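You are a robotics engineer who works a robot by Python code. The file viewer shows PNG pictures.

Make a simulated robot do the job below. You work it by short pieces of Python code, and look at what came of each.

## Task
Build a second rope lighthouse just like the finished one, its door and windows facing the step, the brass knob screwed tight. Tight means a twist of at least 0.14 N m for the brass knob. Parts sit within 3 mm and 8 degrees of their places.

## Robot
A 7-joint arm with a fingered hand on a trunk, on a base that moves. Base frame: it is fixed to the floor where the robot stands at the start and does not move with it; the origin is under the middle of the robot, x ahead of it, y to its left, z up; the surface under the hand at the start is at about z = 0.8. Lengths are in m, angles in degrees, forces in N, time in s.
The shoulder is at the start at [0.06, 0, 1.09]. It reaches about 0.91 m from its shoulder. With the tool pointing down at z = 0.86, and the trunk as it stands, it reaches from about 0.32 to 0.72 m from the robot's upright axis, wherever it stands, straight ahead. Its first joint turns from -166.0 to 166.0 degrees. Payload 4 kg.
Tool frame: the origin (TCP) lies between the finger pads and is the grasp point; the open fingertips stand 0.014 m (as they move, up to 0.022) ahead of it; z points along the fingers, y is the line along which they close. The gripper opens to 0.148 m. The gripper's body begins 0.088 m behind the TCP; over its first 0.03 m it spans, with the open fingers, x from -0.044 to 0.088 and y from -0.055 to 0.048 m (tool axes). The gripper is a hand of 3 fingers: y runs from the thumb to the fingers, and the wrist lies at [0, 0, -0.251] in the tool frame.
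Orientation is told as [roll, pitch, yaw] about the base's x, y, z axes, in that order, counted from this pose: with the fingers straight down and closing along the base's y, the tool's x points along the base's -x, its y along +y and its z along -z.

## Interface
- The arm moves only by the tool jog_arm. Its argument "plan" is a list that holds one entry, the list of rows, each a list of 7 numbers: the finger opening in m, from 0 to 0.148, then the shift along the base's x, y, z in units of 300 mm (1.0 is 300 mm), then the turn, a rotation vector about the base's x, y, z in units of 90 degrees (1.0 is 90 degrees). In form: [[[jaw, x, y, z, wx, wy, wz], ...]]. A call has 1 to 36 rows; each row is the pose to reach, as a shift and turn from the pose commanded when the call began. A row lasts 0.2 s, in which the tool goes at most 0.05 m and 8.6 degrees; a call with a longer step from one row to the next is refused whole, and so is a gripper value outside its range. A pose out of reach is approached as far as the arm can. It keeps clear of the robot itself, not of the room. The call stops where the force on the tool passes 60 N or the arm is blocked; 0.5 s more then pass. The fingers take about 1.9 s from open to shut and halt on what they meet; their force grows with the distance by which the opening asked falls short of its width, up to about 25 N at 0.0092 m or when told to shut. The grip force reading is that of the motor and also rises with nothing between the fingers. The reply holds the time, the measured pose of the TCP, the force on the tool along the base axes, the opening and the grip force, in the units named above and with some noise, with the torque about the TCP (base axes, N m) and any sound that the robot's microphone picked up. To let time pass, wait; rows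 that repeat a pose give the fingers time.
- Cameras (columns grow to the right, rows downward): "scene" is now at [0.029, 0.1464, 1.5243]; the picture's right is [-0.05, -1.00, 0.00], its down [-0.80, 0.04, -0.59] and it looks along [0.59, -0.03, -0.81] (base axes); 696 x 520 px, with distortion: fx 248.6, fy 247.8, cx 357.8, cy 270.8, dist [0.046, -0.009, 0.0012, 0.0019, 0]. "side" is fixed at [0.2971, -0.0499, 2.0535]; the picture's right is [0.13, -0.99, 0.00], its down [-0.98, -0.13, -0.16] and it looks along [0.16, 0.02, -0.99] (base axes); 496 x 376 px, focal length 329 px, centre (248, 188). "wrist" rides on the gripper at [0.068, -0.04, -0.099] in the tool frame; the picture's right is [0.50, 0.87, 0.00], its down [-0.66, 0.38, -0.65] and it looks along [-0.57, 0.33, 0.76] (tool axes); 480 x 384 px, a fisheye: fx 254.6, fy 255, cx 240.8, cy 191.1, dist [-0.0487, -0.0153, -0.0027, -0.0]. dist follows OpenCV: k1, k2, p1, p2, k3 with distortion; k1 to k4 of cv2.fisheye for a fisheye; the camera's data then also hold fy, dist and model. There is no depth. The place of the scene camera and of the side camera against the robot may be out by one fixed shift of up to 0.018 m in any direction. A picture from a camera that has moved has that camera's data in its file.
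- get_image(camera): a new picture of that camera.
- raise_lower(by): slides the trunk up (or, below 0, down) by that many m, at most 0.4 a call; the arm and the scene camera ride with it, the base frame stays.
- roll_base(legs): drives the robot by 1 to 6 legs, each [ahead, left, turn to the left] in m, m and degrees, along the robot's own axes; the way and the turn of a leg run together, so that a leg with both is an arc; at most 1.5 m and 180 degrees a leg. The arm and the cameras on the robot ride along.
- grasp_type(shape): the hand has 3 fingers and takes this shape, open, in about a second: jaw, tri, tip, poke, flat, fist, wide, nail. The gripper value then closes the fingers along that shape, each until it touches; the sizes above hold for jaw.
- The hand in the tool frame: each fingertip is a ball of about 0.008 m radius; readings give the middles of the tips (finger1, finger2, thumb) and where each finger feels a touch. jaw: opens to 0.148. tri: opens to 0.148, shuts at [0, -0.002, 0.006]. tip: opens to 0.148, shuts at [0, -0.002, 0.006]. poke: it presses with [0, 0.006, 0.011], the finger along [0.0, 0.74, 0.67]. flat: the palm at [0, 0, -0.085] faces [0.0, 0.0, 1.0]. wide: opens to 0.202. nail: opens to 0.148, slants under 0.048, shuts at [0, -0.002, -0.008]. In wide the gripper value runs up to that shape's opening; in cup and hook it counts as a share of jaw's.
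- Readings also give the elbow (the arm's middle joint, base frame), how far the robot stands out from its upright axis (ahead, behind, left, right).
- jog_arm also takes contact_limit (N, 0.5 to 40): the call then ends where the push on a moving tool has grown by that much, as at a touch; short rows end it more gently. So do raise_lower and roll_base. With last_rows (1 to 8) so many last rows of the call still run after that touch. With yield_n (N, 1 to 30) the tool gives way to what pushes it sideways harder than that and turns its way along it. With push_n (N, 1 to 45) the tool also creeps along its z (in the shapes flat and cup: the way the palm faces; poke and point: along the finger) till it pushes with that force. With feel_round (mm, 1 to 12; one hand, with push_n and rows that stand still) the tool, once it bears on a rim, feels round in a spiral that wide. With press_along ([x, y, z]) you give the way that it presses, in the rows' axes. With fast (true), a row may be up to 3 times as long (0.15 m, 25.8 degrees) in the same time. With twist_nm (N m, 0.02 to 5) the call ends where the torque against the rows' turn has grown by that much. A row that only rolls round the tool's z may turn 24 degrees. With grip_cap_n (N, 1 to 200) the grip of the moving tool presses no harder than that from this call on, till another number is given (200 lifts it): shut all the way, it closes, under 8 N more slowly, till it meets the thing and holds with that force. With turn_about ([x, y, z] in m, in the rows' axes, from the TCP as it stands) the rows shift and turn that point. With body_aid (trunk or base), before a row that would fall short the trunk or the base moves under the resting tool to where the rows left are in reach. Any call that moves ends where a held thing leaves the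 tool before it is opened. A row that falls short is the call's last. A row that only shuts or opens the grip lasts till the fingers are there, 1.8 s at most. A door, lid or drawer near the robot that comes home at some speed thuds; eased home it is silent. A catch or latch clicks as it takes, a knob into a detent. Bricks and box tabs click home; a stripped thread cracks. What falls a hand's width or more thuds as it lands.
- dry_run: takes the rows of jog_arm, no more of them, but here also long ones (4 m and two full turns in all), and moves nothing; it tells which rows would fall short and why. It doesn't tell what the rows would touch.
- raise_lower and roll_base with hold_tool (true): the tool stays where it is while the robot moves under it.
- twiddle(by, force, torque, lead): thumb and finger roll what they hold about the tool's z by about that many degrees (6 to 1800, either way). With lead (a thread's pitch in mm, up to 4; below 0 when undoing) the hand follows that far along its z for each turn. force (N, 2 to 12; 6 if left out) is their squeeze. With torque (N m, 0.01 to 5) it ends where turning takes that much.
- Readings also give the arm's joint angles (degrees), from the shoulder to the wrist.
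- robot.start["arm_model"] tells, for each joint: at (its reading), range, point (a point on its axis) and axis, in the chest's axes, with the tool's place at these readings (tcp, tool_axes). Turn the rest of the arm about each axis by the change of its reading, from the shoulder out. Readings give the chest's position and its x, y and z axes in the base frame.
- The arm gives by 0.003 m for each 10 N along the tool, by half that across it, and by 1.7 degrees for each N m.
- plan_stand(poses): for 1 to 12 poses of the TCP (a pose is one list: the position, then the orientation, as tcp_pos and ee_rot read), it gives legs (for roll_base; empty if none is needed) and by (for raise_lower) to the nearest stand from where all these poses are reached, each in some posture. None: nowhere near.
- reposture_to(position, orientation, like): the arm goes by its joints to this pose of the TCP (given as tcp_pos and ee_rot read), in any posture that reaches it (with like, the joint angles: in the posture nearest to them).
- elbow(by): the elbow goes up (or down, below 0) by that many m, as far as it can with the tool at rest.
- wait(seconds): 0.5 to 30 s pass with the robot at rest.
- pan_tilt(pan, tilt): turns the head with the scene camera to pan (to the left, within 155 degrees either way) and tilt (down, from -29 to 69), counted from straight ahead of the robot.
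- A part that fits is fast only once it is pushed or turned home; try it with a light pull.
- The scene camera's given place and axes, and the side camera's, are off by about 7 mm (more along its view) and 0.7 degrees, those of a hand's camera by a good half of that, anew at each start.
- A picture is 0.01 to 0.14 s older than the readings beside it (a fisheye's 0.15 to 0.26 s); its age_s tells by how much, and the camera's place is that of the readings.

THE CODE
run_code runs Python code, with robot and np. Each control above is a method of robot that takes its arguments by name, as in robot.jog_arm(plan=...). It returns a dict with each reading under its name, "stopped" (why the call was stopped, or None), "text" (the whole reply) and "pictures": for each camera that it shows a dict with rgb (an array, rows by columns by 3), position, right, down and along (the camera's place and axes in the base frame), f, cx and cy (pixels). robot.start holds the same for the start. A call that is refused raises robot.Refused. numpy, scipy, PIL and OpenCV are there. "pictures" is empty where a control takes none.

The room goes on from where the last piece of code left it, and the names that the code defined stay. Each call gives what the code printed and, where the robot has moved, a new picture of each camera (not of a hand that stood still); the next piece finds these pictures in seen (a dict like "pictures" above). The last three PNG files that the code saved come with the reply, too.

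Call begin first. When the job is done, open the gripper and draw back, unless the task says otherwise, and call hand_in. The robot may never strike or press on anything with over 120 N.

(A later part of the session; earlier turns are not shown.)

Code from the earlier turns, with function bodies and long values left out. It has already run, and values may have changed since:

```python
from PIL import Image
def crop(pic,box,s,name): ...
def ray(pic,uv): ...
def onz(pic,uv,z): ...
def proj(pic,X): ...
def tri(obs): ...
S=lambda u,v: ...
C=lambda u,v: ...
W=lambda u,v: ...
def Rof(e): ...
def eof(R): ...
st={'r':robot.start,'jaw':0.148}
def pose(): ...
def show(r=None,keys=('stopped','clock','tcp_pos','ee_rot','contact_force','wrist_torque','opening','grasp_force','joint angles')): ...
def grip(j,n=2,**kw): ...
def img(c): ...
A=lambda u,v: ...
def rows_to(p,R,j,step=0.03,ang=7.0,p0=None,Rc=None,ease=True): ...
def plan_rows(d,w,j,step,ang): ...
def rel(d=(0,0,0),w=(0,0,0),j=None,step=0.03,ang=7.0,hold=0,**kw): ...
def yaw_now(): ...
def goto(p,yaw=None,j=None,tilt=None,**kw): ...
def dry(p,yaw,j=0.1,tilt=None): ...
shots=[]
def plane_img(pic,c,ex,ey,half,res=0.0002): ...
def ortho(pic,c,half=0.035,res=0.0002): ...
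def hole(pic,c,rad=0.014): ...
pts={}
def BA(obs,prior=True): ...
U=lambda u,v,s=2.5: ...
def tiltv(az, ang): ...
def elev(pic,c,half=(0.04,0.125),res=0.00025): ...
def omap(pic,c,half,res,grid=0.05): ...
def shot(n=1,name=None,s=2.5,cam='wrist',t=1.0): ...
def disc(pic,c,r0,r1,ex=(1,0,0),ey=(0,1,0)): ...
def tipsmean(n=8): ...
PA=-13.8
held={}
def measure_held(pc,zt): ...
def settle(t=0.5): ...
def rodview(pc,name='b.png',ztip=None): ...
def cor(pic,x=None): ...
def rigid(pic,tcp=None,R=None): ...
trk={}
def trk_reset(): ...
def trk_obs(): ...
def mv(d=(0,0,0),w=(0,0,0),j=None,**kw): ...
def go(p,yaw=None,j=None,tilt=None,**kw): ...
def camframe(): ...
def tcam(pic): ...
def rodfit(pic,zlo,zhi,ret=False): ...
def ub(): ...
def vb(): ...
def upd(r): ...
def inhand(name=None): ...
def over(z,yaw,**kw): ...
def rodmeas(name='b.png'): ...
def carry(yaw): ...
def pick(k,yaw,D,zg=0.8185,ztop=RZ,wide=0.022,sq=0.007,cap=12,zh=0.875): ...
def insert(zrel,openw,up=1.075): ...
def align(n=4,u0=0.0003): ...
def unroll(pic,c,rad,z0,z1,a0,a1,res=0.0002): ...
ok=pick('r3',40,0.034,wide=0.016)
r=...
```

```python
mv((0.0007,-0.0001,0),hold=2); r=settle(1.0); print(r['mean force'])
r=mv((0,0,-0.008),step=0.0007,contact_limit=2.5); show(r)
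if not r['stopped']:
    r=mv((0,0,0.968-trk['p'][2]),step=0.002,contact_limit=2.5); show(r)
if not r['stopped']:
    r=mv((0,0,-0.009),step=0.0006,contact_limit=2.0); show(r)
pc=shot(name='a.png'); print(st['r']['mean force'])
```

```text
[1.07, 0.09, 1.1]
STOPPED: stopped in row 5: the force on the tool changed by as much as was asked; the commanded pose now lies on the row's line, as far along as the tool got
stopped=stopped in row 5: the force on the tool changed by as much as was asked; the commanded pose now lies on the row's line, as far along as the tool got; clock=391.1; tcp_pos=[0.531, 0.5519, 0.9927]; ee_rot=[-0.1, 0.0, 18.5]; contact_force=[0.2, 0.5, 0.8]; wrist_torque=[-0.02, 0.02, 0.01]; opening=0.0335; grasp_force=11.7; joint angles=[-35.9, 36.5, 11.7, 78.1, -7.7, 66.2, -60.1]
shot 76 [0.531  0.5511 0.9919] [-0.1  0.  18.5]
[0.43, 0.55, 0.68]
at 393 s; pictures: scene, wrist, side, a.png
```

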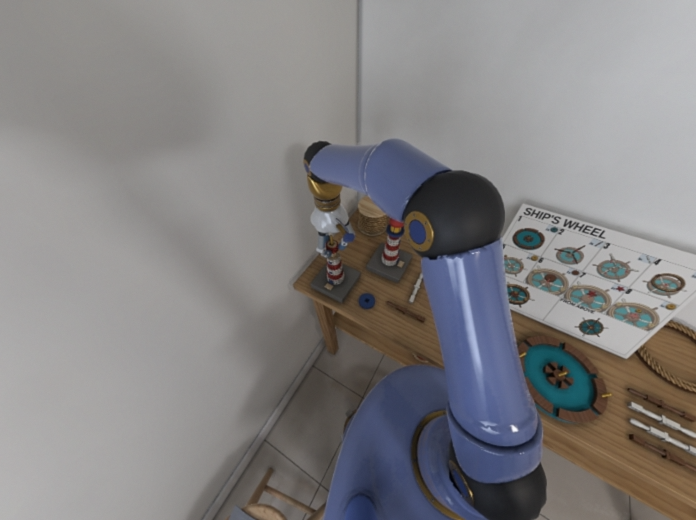

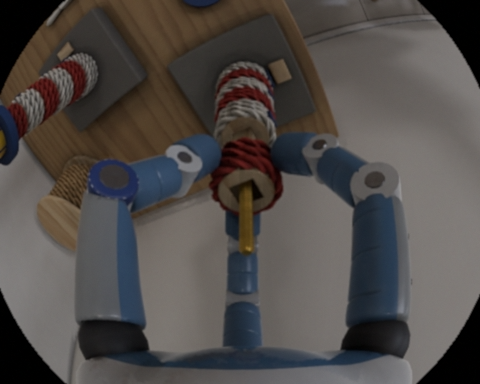

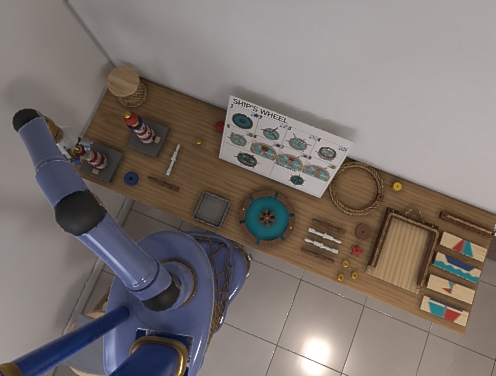

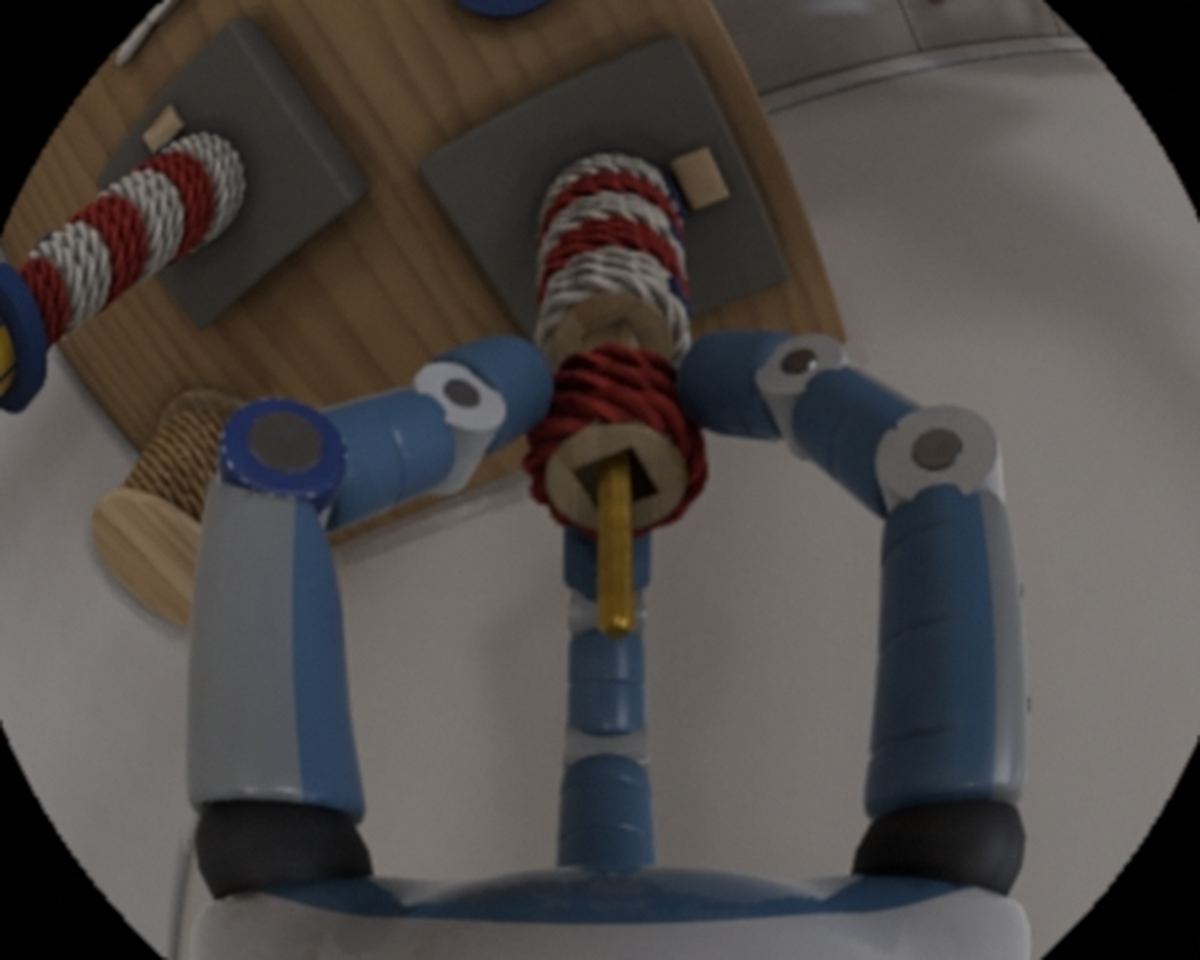

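```python
du,dv=rodmeas('c.png')
mv((0,0,0.005),step=0.002,hold=1); du,dv=rodmeas('b.png')
```

```text
shot 77 [0.531  0.5511 0.9919] [-0.1  0.  18.5]
rod u,v 2.96 1.83 width 5.4; rod minus hole u,v 1.07 0.04; rod in base [0.5316 0.5553] tcp [0.531  0.5519 0.9927] [-0.1  0.  18.5]
shot 78 [0.5312 0.5514 0.9975] [-0.1  0.  18.5]
rod u,v 3.06 2.00 width 5.8; rod minus hole u,v 1.17 0.21; rod in base [0.5316 0.5552] tcp [0.5311 0.5515 0.9977] [-0.1  0.  18.5]
at 395 s; pictures: scene, wrist, side, c.png, a.png, b.png
```

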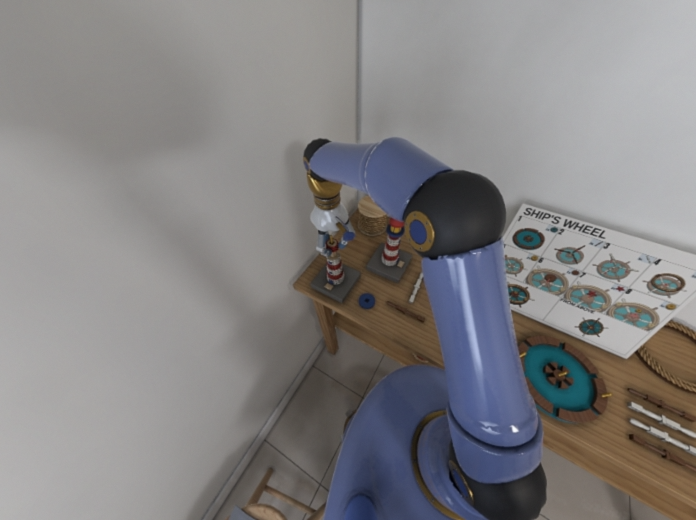

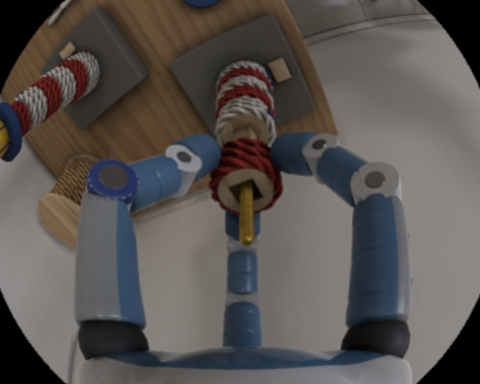

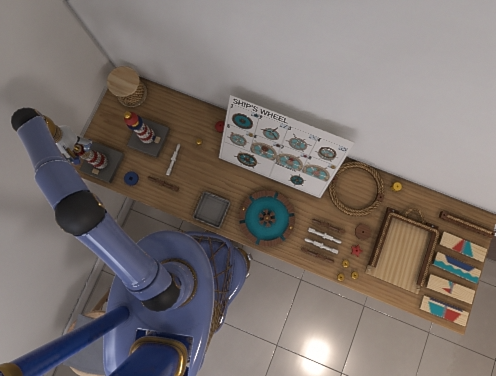

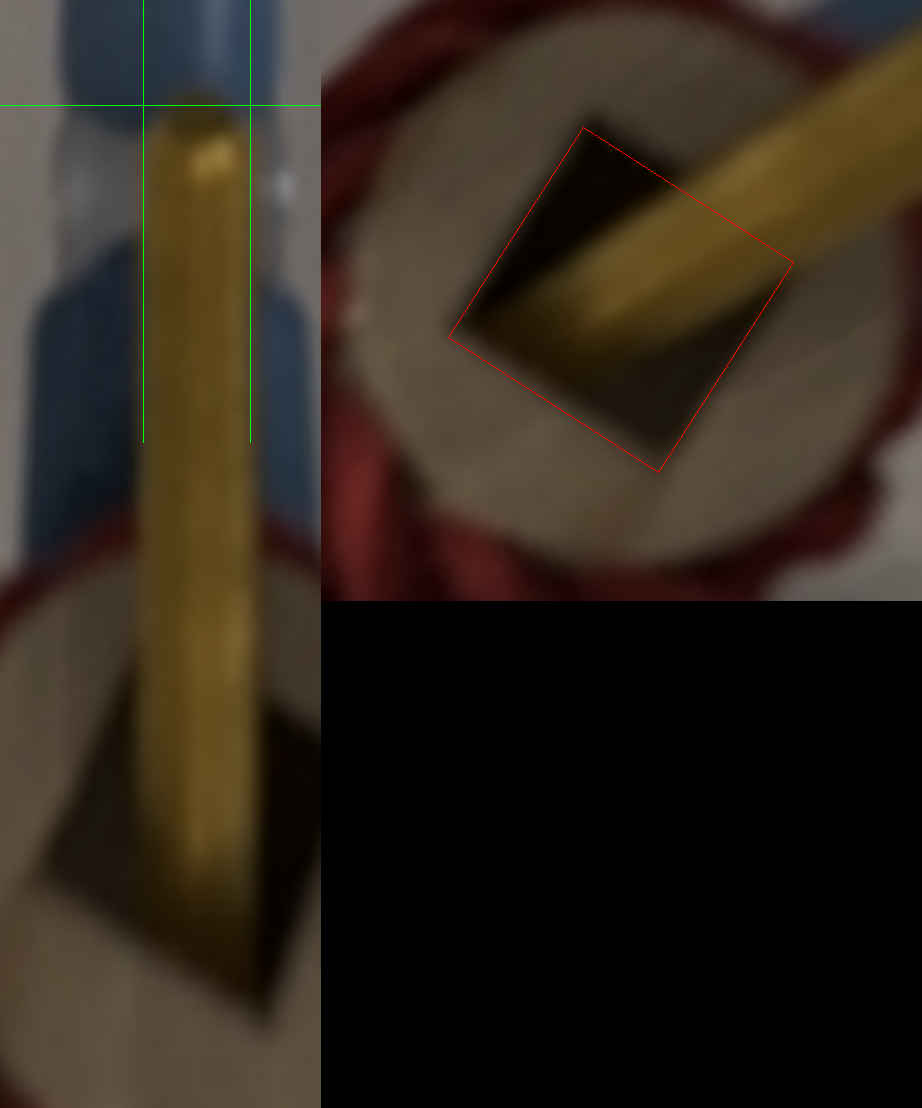

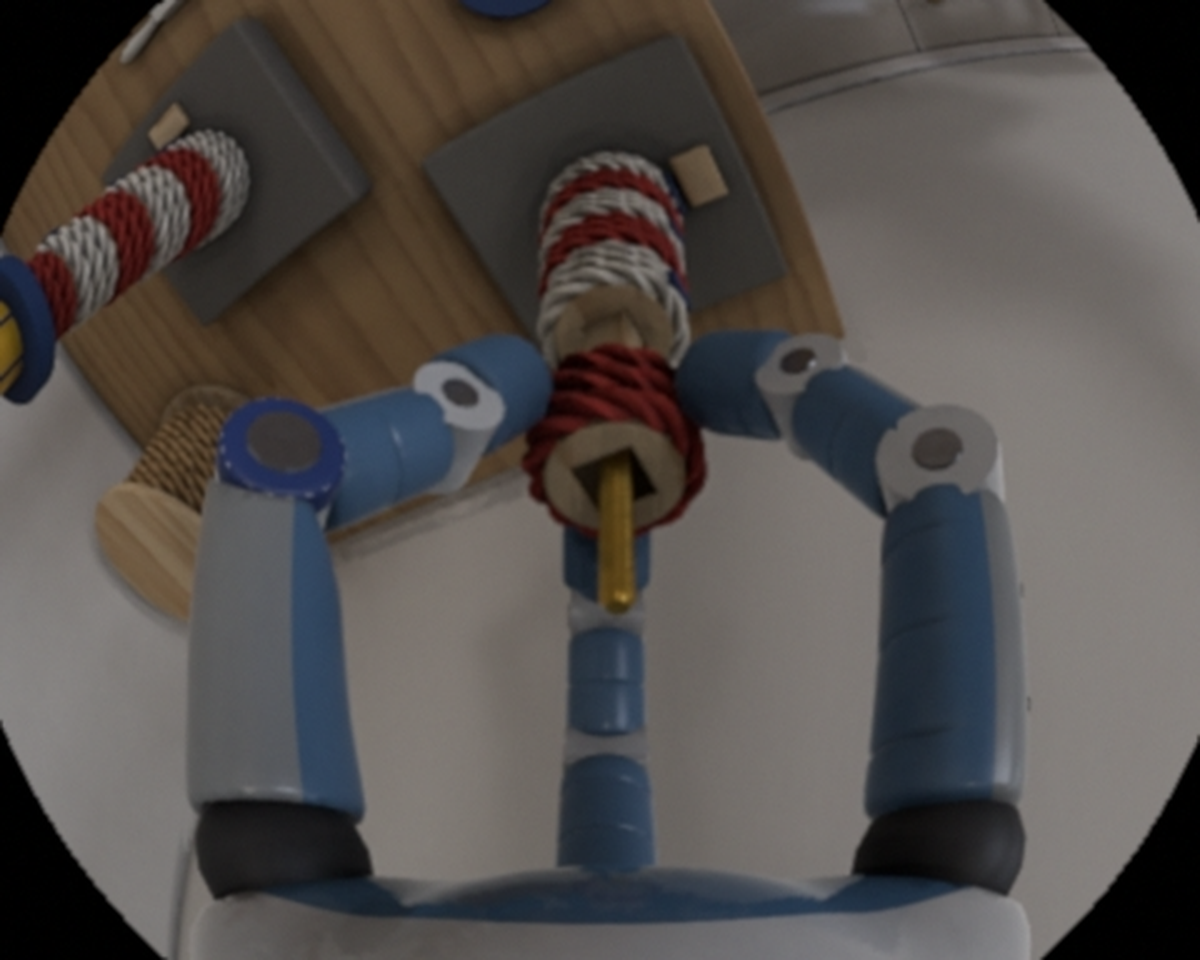

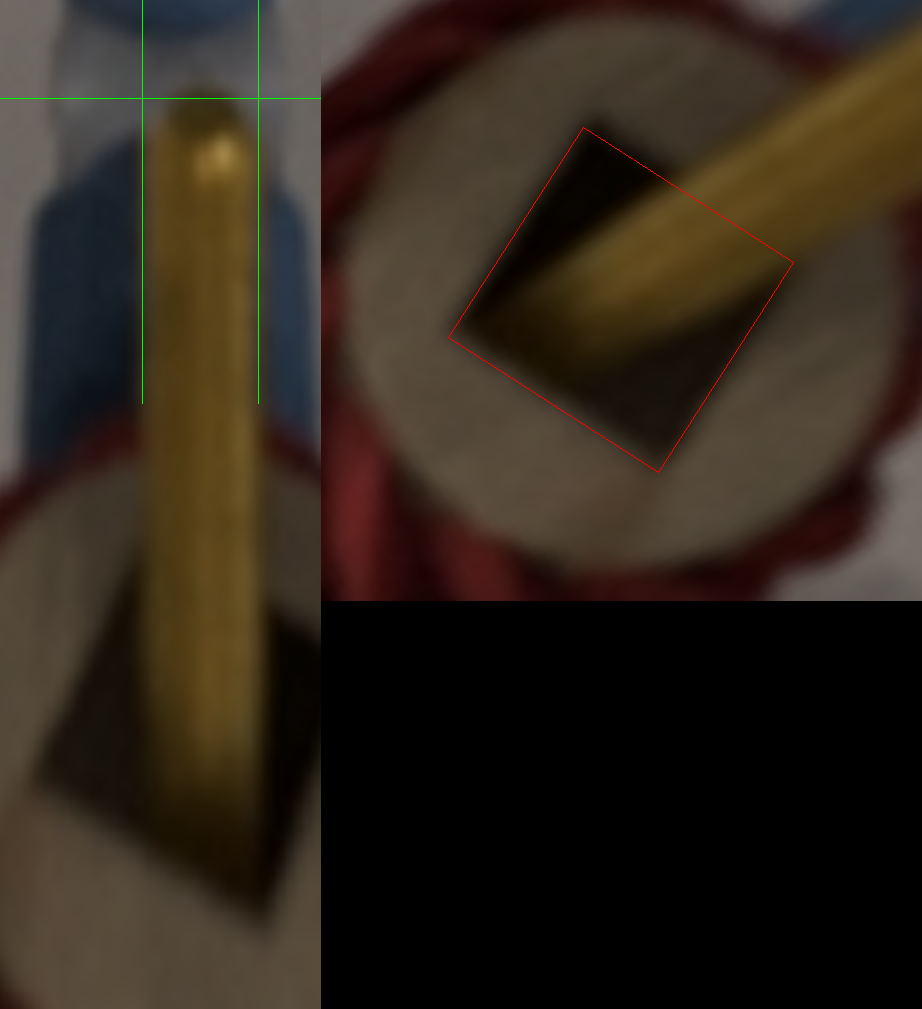

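```python
mv(0.0013*ub()+0.0001*vb(),hold=1); du,dv=rodmeas('b.png')
r=mv((0,0,-0.011),step=0.0007,contact_limit=2.5); show(r)
if not r['stopped']:
    r=mv((0,0,0.968-trk['p'][2]),step=0.002,contact_limit=2.5); show(r)
if not r['stopped']:
    r=mv((0,0,-0.009),step=0.0006,contact_limit=2.0); show(r)
pc=shot(name='a.png'); print(st['r']['mean force'])
```

```text
shot 79 [0.5318 0.5519 0.9976] [-0.1  0.  18.5]
rod u,v 2.17 2.18 width 5.8; rod minus hole u,v 0.27 0.39; rod in base [0.5317 0.5554] tcp [0.5319 0.5524 0.9976] [-0.1  0.  18.5]
stopped=None; clock=400.2; tcp_pos=[0.5318, 0.5514, 0.9857]; ee_rot=[-0.1, 0.0, 18.5]; contact_force=[0.4, 0.1, 0.1]; wrist_torque=[0.01, 0.01, -0.01]; opening=0.0338; grasp_force=12.3; joint angles=[-35.8, 37.1, 11.8, 78.1, -7.8, 65.7, -60.0]
stopped=None; clock=402.7; tcp_pos=[0.5319, 0.5531, 0.9675]; ee_rot=[-0.1, 0.0, 18.5]; contact_force=[-1.0, 0.4, 0.1]; wrist_torque=[0.02, -0.02, -0.01]; opening=0.0338; grasp_force=12.4; joint angles=[-35.8, 38.2, 11.7, 79.6, -8.2, 63.1, -59.7]
STOPPED: stopped in row 11: the force on the tool changed by as much as was asked; the commanded pose now lies on the row's line, as far along as the tool got
stopped=stopped in row 11: the force on the tool changed by as much as was asked; the commanded pose now lies on the row's line, as far along as the tool got; clock=405.5; tcp_pos=[0.5316, 0.5521, 0.9636]; ee_rot=[-0.1, 0.0, 18.5]; contact_force=[0.0, 1.3, 1.1]; wrist_torque=[-0.02, -0.02, -0.02]; opening=0.0337; grasp_force=11.9; joint angles=[-35.9, 38.5, 11.6, 79.9, -8.3, 62.4, -59.6]
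shot 80 [0.5316 0.552  0.9637] [-0.1  0.  18.5]
[-0.31, 0.0, 1.51]
at 407 s; pictures: scene, wrist, side, b.png, a.png
```

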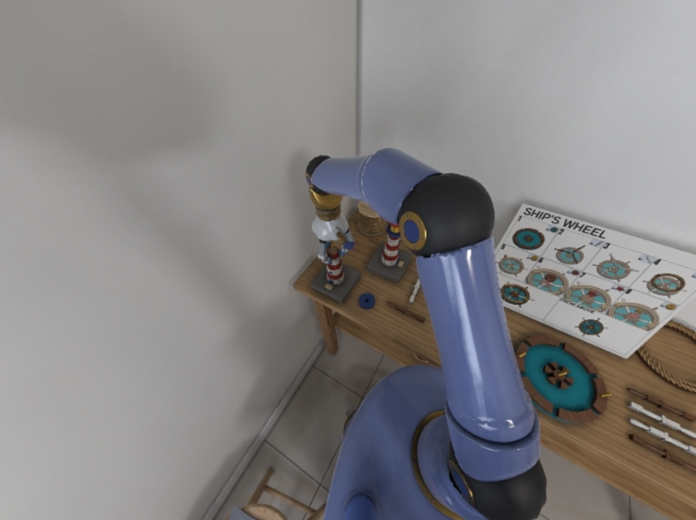

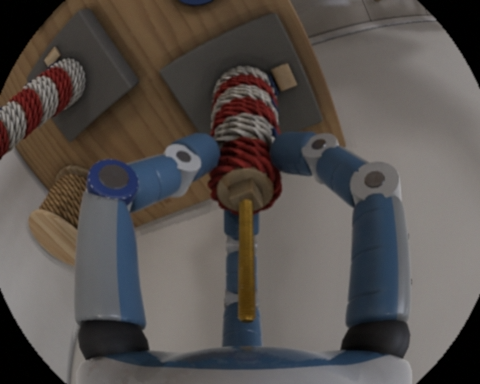

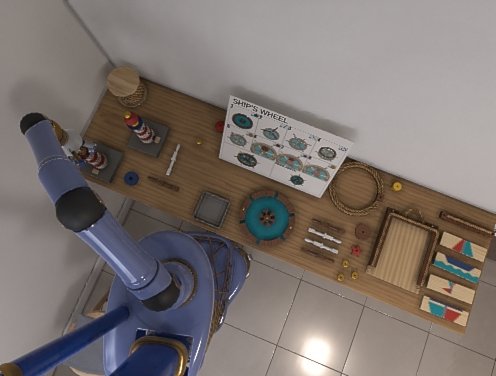

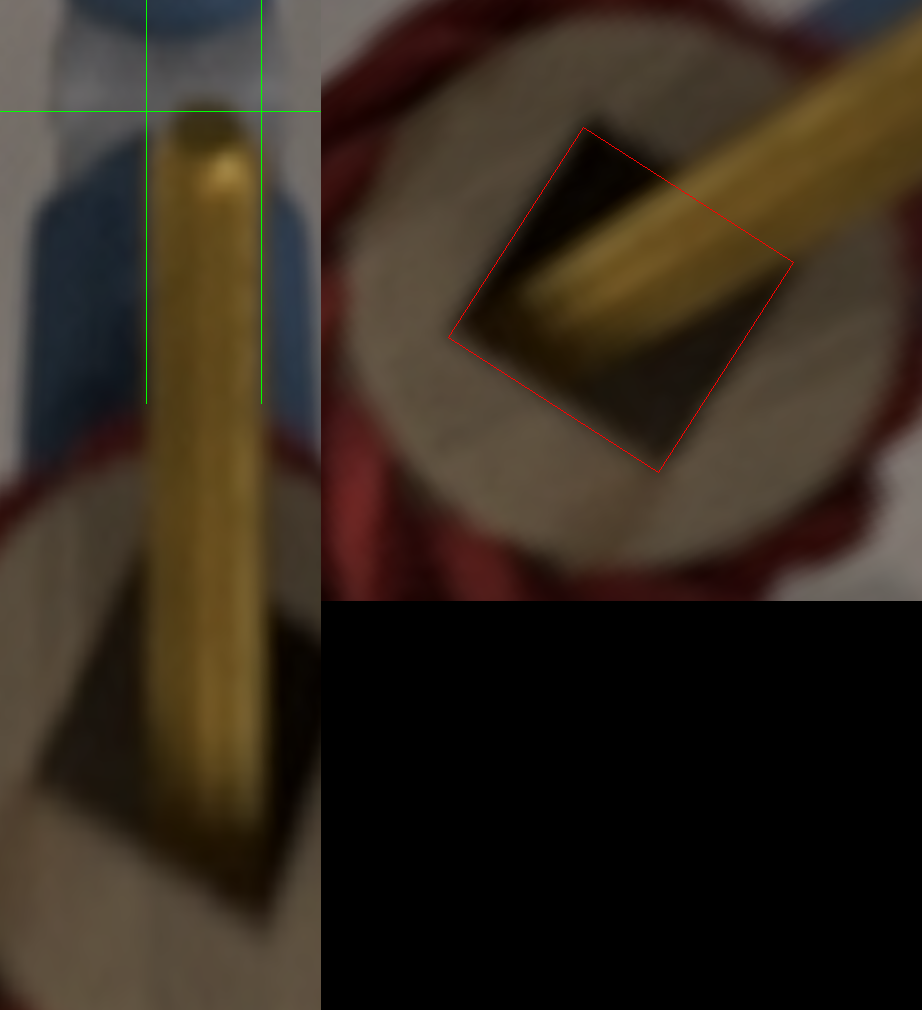

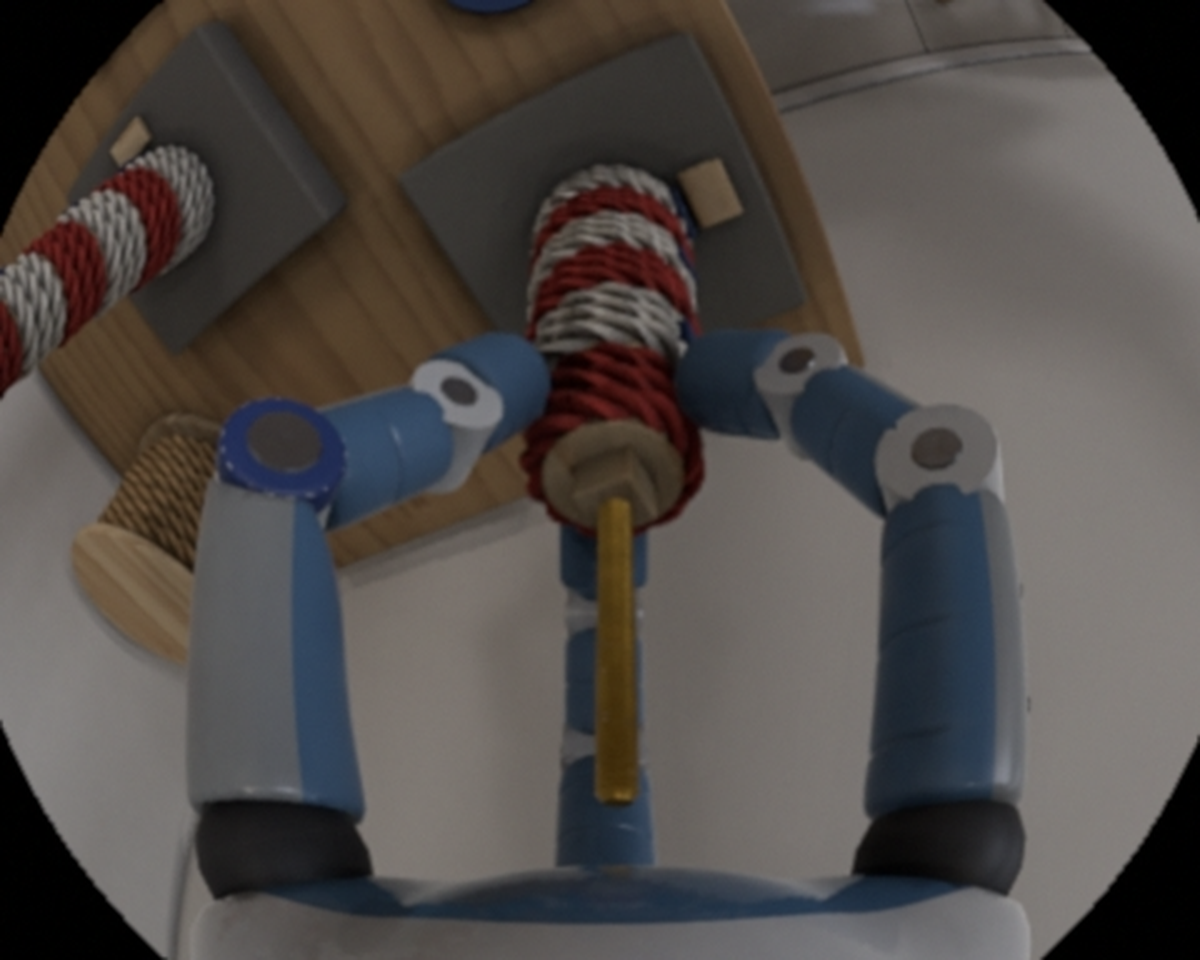

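```python
grip(0.055,3); mv((0,0,1.075-trk['p'][2]),step=0.015)
go((0.47,0.44,1.08),-15,j=0.068); go((0.4844,0.433,0.92),-15); go((0.4844,0.433,0.86),-15,step=0.015)
pc=shot(name='a.png'); c=pts['gal'].copy(); c[2]=0.808
cen,a,sz,im,m=hole(rigid(shots[-1],trk['p'],trk['R']),c); print(cen,a,sz); Image.fromarray(ortho(pc,cen,0.04,0.0001)[0]).save('c.png')
go((cen[0],cen[1],0.822),-15,step=0.008,contact_limit=3)
r=mv((0,0,-0.013),step=0.0007,contact_limit=2.5); show(r)
pc=shot(name='b.png'); print(st['r']['text']); print(hole(pc,c)[:3])
```

```text
shot 81 [0.4836 0.4323 0.8589] [  0.2   0.  -15. ]
[0.4851 0.4341 0.808 ] -14.644834507985609 0.012638037822383664
STOPPED: stopped in row 13: the force on the tool changed by as much as was asked; the commanded pose now lies on the row's line, as far along as the tool got
stopped=stopped in row 13: the force on the tool changed by as much as was asked; the commanded pose now lies on the row's line, as far along as the tool got; clock=423.1; tcp_pos=[0.4856, 0.4336, 0.8148]; ee_rot=[0.3, 0.0, -15.0]; contact_force=[-0.2, -0.1, 0.0]; wrist_torque=[0.0, 0.02, -0.02]; opening=0.0677; grasp_force=0.0; joint angles=[-32.8, 38.7, 3.9, 112.3, -4.8, 29.0, -35.0]
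shot 82 [0.4856 0.4336 0.8145] [  0.2   0.  -15.1]
clock: 424.6
tcp_pos: [0.4856, 0.4336, 0.8145]
ee_rot: [0.2, 0.0, -15.1]
contact_force: [-0.4, 0.2, -0.1]
mean force: [0.03, 0.05, 0.57]
wrist_torque: [-0.01, -0.02, 0.01]
opening: 0.0677
grasp_force: 0.1
shape: jaw
fingertips: [[0.0354, 0.0217, 0.0059], [-0.0359, 0.0213, 0.0064], [0.0005, -0.0428, 0.006]]
joint angles: [-32.9, 38.8, 3.9, 112.3, -4.8, 29.0, -35.0]
elbow: [0.3393, 0.315, 1.3336]
trunk travel left (down, up): [-0.526, 0.064]
robot x, y, heading: [0.0807, 0.1822, 0.2]
stands out: [0.481, 0.332, 0.341, 0.31]
chest position: [0.0803, 0.1831, 1.0905]
chest axes: [[1.0, -0.0001, -0.0001], [0.0001, 1.0, -0.0001], [0.0001, 0.0001, 1.0]]
head pan, tilt: [15.0, 55.0]
(array([0.4853, 0.4337, 0.808 ]), np.float64(-14.714784608166651), np.float64(0.012657013865837393))
at 425 s; pictures: scene, wrist, side, a.png, c.png, b.png
```

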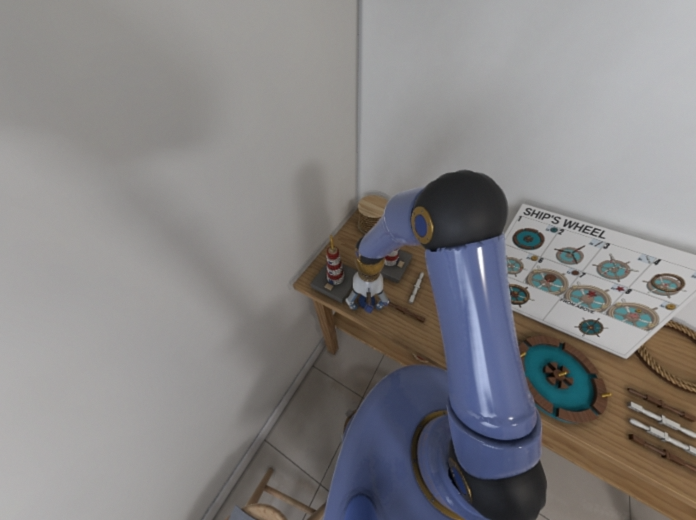

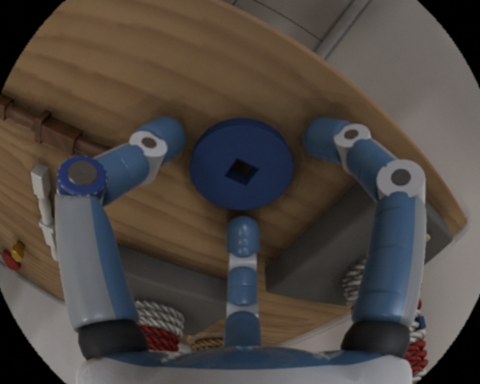

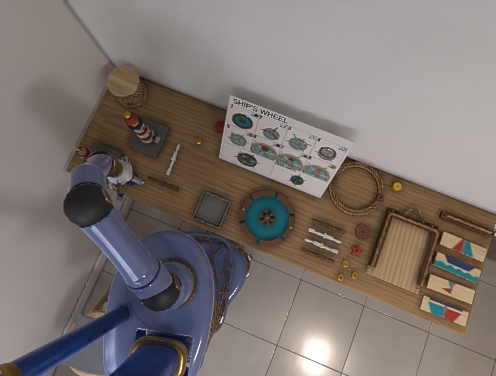

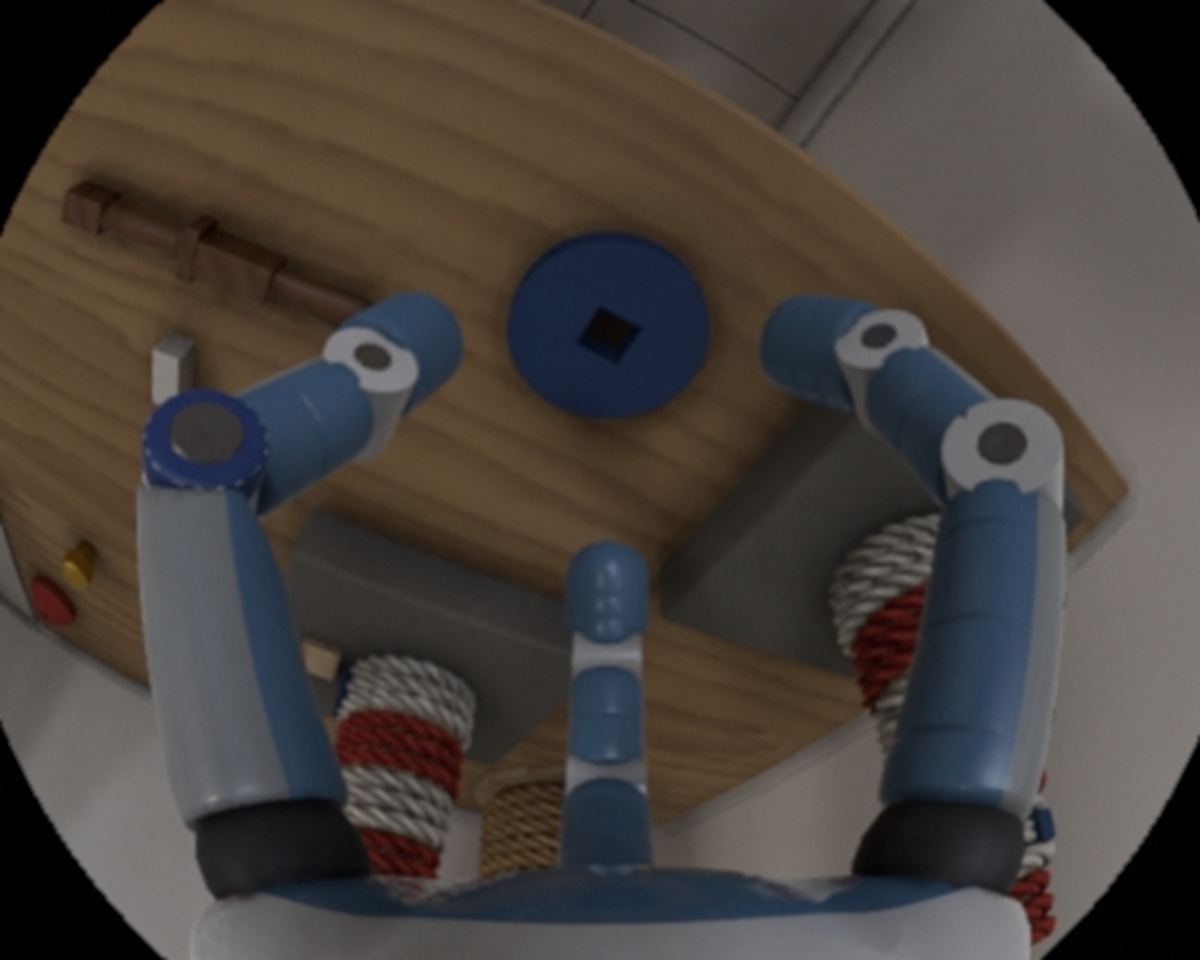

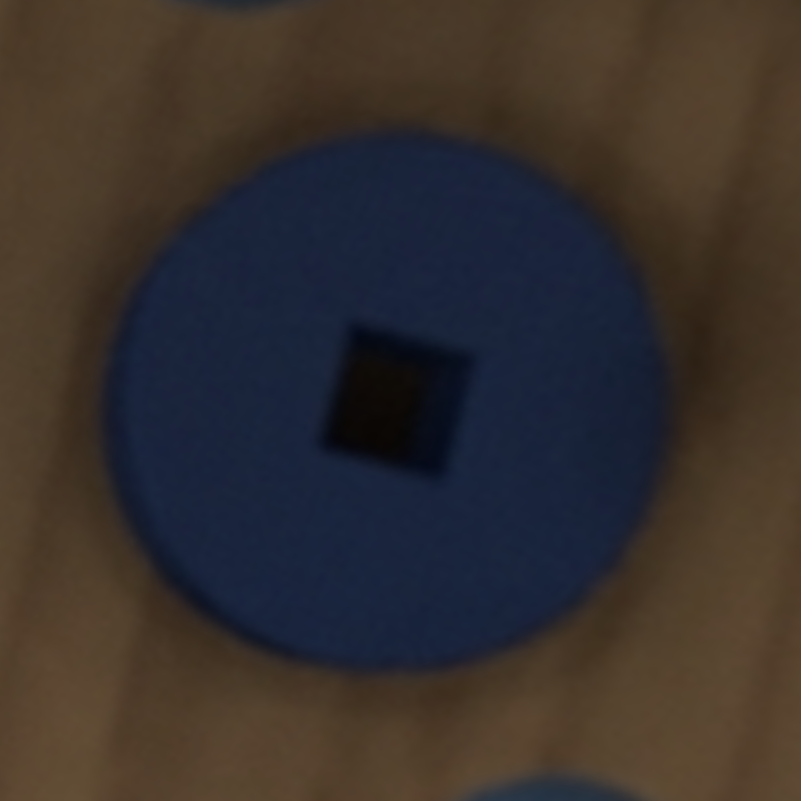

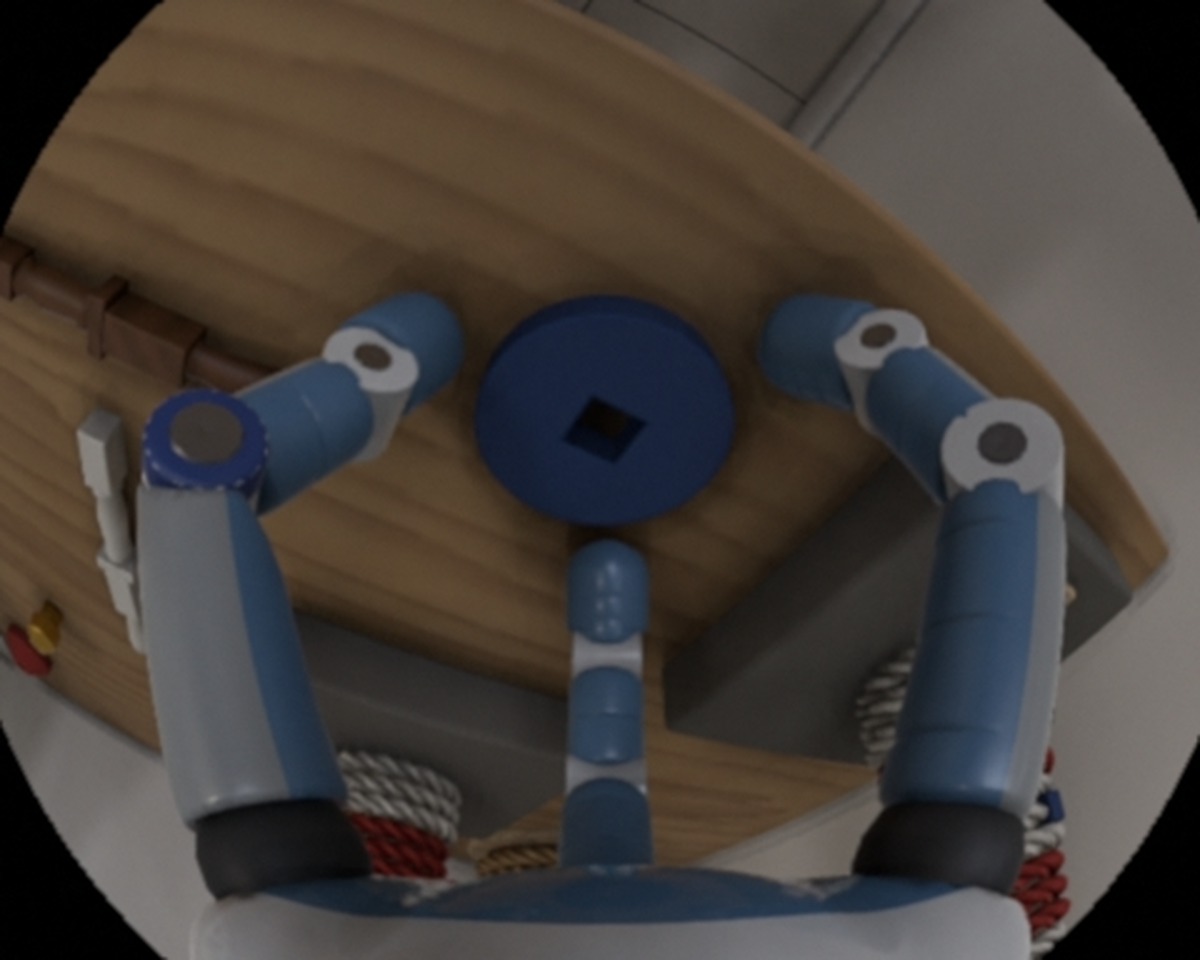

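```python
r=grip(0.060,5,push_n=4); show(r)
r=grip(0.044,6,push_n=4,grip_cap_n=8); show(r); print(r['fingertips'],r.get('touch'))
settle(); trk_reset(); zg=trk['p'][2]; held['zt']=-(0.8082-zg); inhand('a.png')
r=mv((0,0,0.012),step=0.002); show(r); print(r['fingertips'],r.get('touch')); inhand('b.png')
```

```text
stopped=None; clock=426.3; tcp_pos=[0.4859, 0.4338, 0.8144]; ee_rot=[0.3, 0.0, -15.1]; contact_force=[0.6, -0.9, 4.3]; wrist_torque=[0.08, -0.05, 0.0]; opening=0.06; grasp_force=0.0; joint angles=[-32.9, 38.8, 3.9, 112.3, -4.8, 28.8, -34.9]
stopped=None; clock=428.3; tcp_pos=[0.4849, 0.4345, 0.8143]; ee_rot=[0.4, -0.1, -15.1]; contact_force=[-0.7, 0.8, 3.1]; wrist_torque=[0.05, -0.03, -0.03]; opening=0.0514; grasp_force=8.1; joint angles=[-32.9, 38.9, 3.9, 112.3, -4.8, 28.7, -34.9]
[[0.029, 0.0158, 0.0052], [-0.0279, 0.0161, 0.0046], [0.0002, -0.0322, 0.0044]] [[0.0245, 0.0131, 0.0064], [-0.0246, 0.0136, 0.0072], [0.0002, -0.0255, 0.0051]]
shot 83 [0.4849 0.4346 0.8143] [  0.4  -0.1 -15.1]
in hand: u,v (mm) 0.85 2.11 angle -0.4 size 12.46
stopped=None; clock=431.1; tcp_pos=[0.4855, 0.4346, 0.8255]; ee_rot=[0.3, 0.0, -15.1]; contact_force=[-0.3, -0.1, 0.2]; wrist_torque=[0.02, 0.01, -0.01]; opening=0.051; grasp_force=8.1; joint angles=[-32.7, 37.4, 4.1, 112.5, -4.8, 30.1, -35.0]
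[[0.029, 0.0158, 0.0052], [-0.0276, 0.0165, 0.0068], [0.0002, -0.0322, 0.0044]] [[0.0241, 0.0134, 0.0053], [-0.025, 0.0139, 0.0061], [0.0, -0.026, 0.005]]
shot 84 [0.4855 0.4345 0.8253] [  0.2   0.  -15.1]
in hand: u,v (mm) 0.7 1.98 angle -0.3 size 12.44
at 432 s; pictures: scene, wrist, side, a.png, b.png
```

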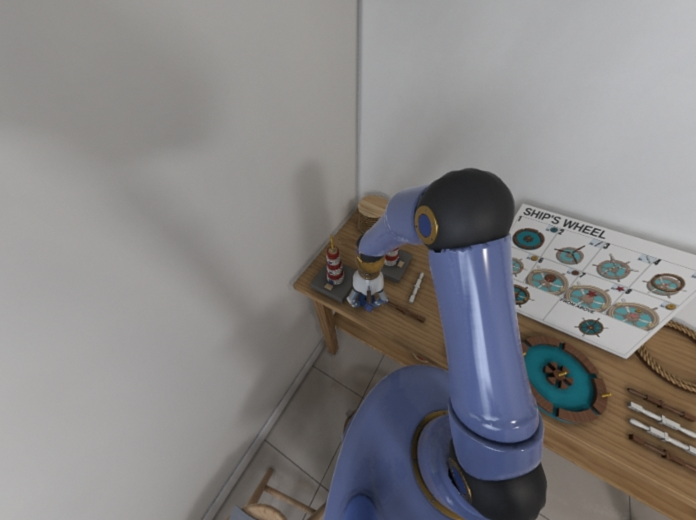

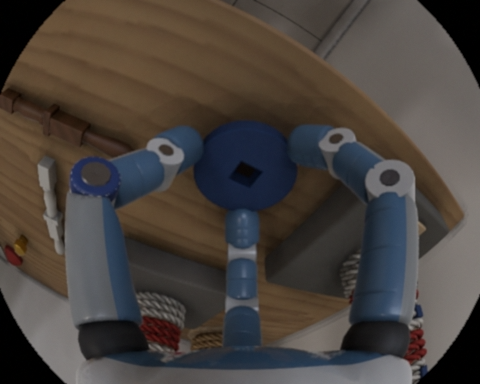

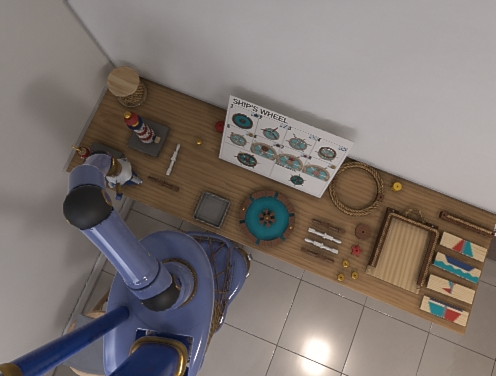

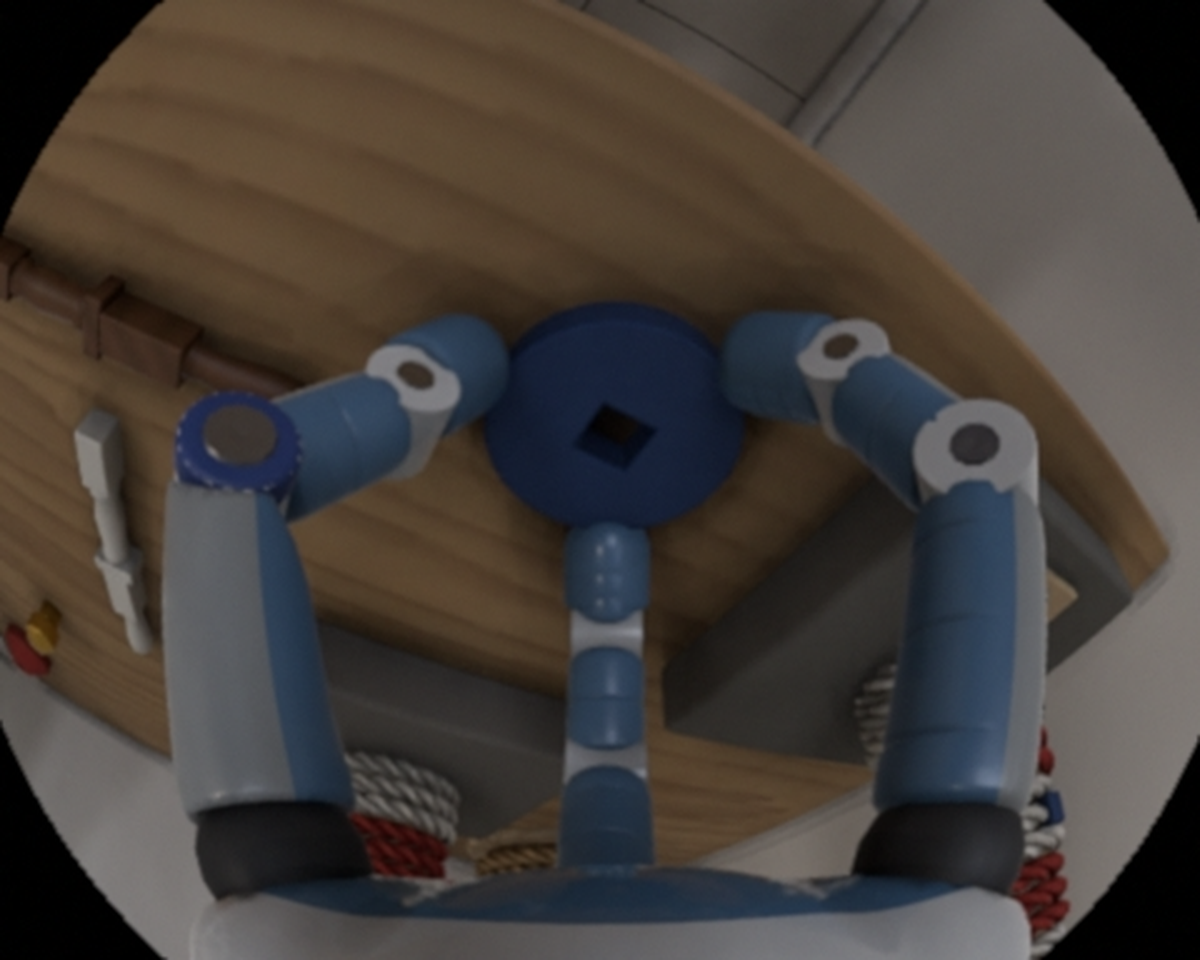

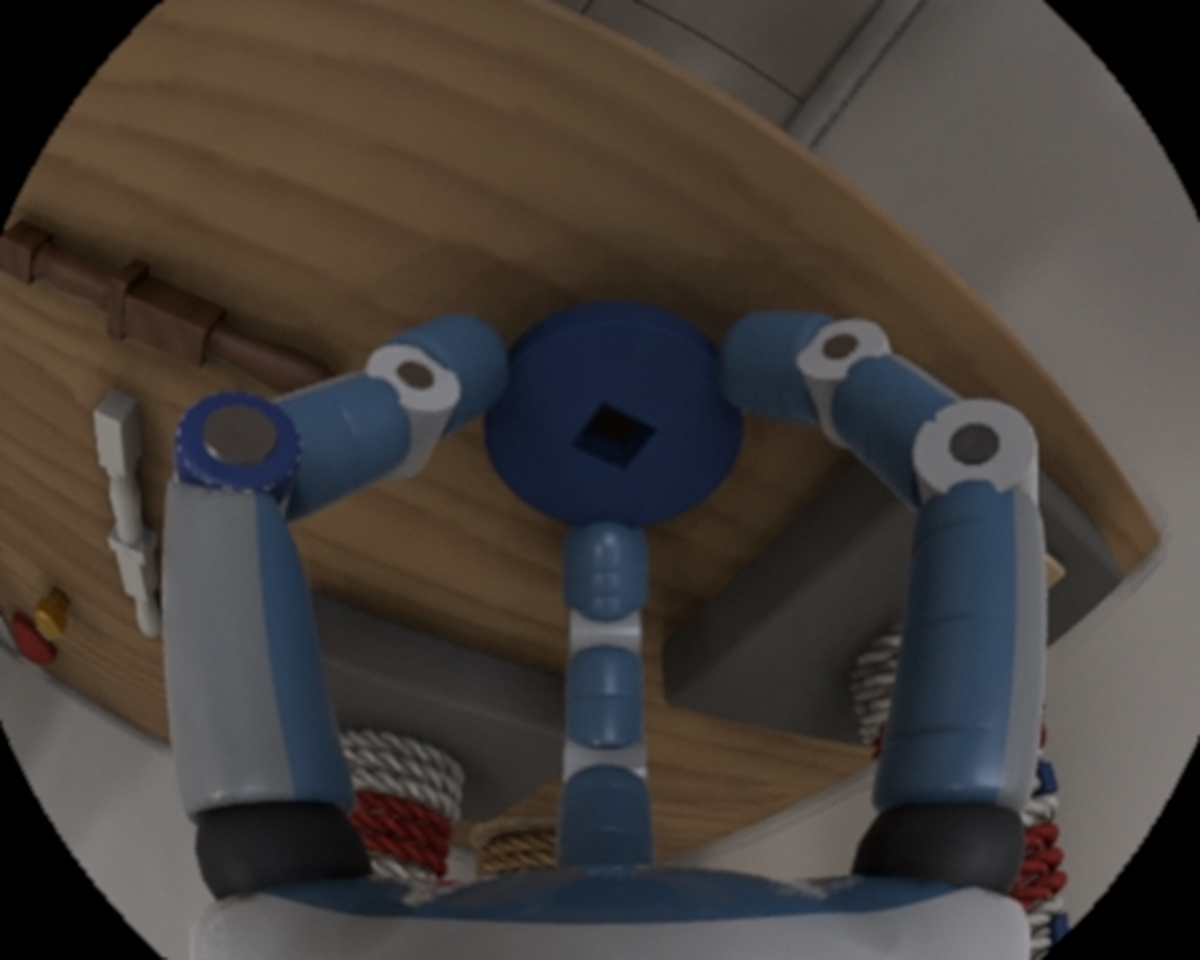

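```python
settle(10); inhand()
for i in range(2):
    mv((0,0,0.012),step=0.012); mv((0,0,-0.012),step=0.012); mv((0.01,0,0),step=0.01); mv((-0.01,0,0),step=0.01)
inhand(); settle(10); inhand('a.png'); show(); print(st['r']['touch'],tipsmean(4))
```

```text
shot 85 [0.4854 0.4345 0.8253] [  0.2   0.  -15.1]
in hand: u,v (mm) 0.42 1.62 angle -0.1 size 12.42
shot 86 [0.4862 0.4343 0.8245] [  0.1   0.  -14.9]
in hand: u,v (mm) 0.5 1.27 angle -0.4 size 12.51
shot 87 [0.4862 0.4343 0.8245] [  0.1   0.  -15. ]
in hand: u,v (mm) 0.55 1.58 angle -0.1 size 12.47
stopped=None; clock=458.4; tcp_pos=[0.4862, 0.4343, 0.8245]; ee_rot=[0.1, 0.0, -15.0]; contact_force=[0.8, -0.4, 0.2]; wrist_torque=[0.01, 0.0, 0.06]; opening=0.0505; grasp_force=8.0; joint angles=[-32.5, 37.4, 4.4, 112.4, -5.2, 30.2, -34.6]
[[0.0242, 0.0134, 0.0064], [-0.0241, 0.0129, 0.0056], [0.0002, -0.0264, 0.006]] (array([[ 0.0291,  0.0162,  0.0061],
       [-0.0285,  0.0163,  0.0057],
       [-0.0002, -0.0318,  0.005 ]]), array([0.0003, 0.0009]), np.float64(0.03265714158621344))
at 460 s; pictures: scene, wrist, side, a.png
```

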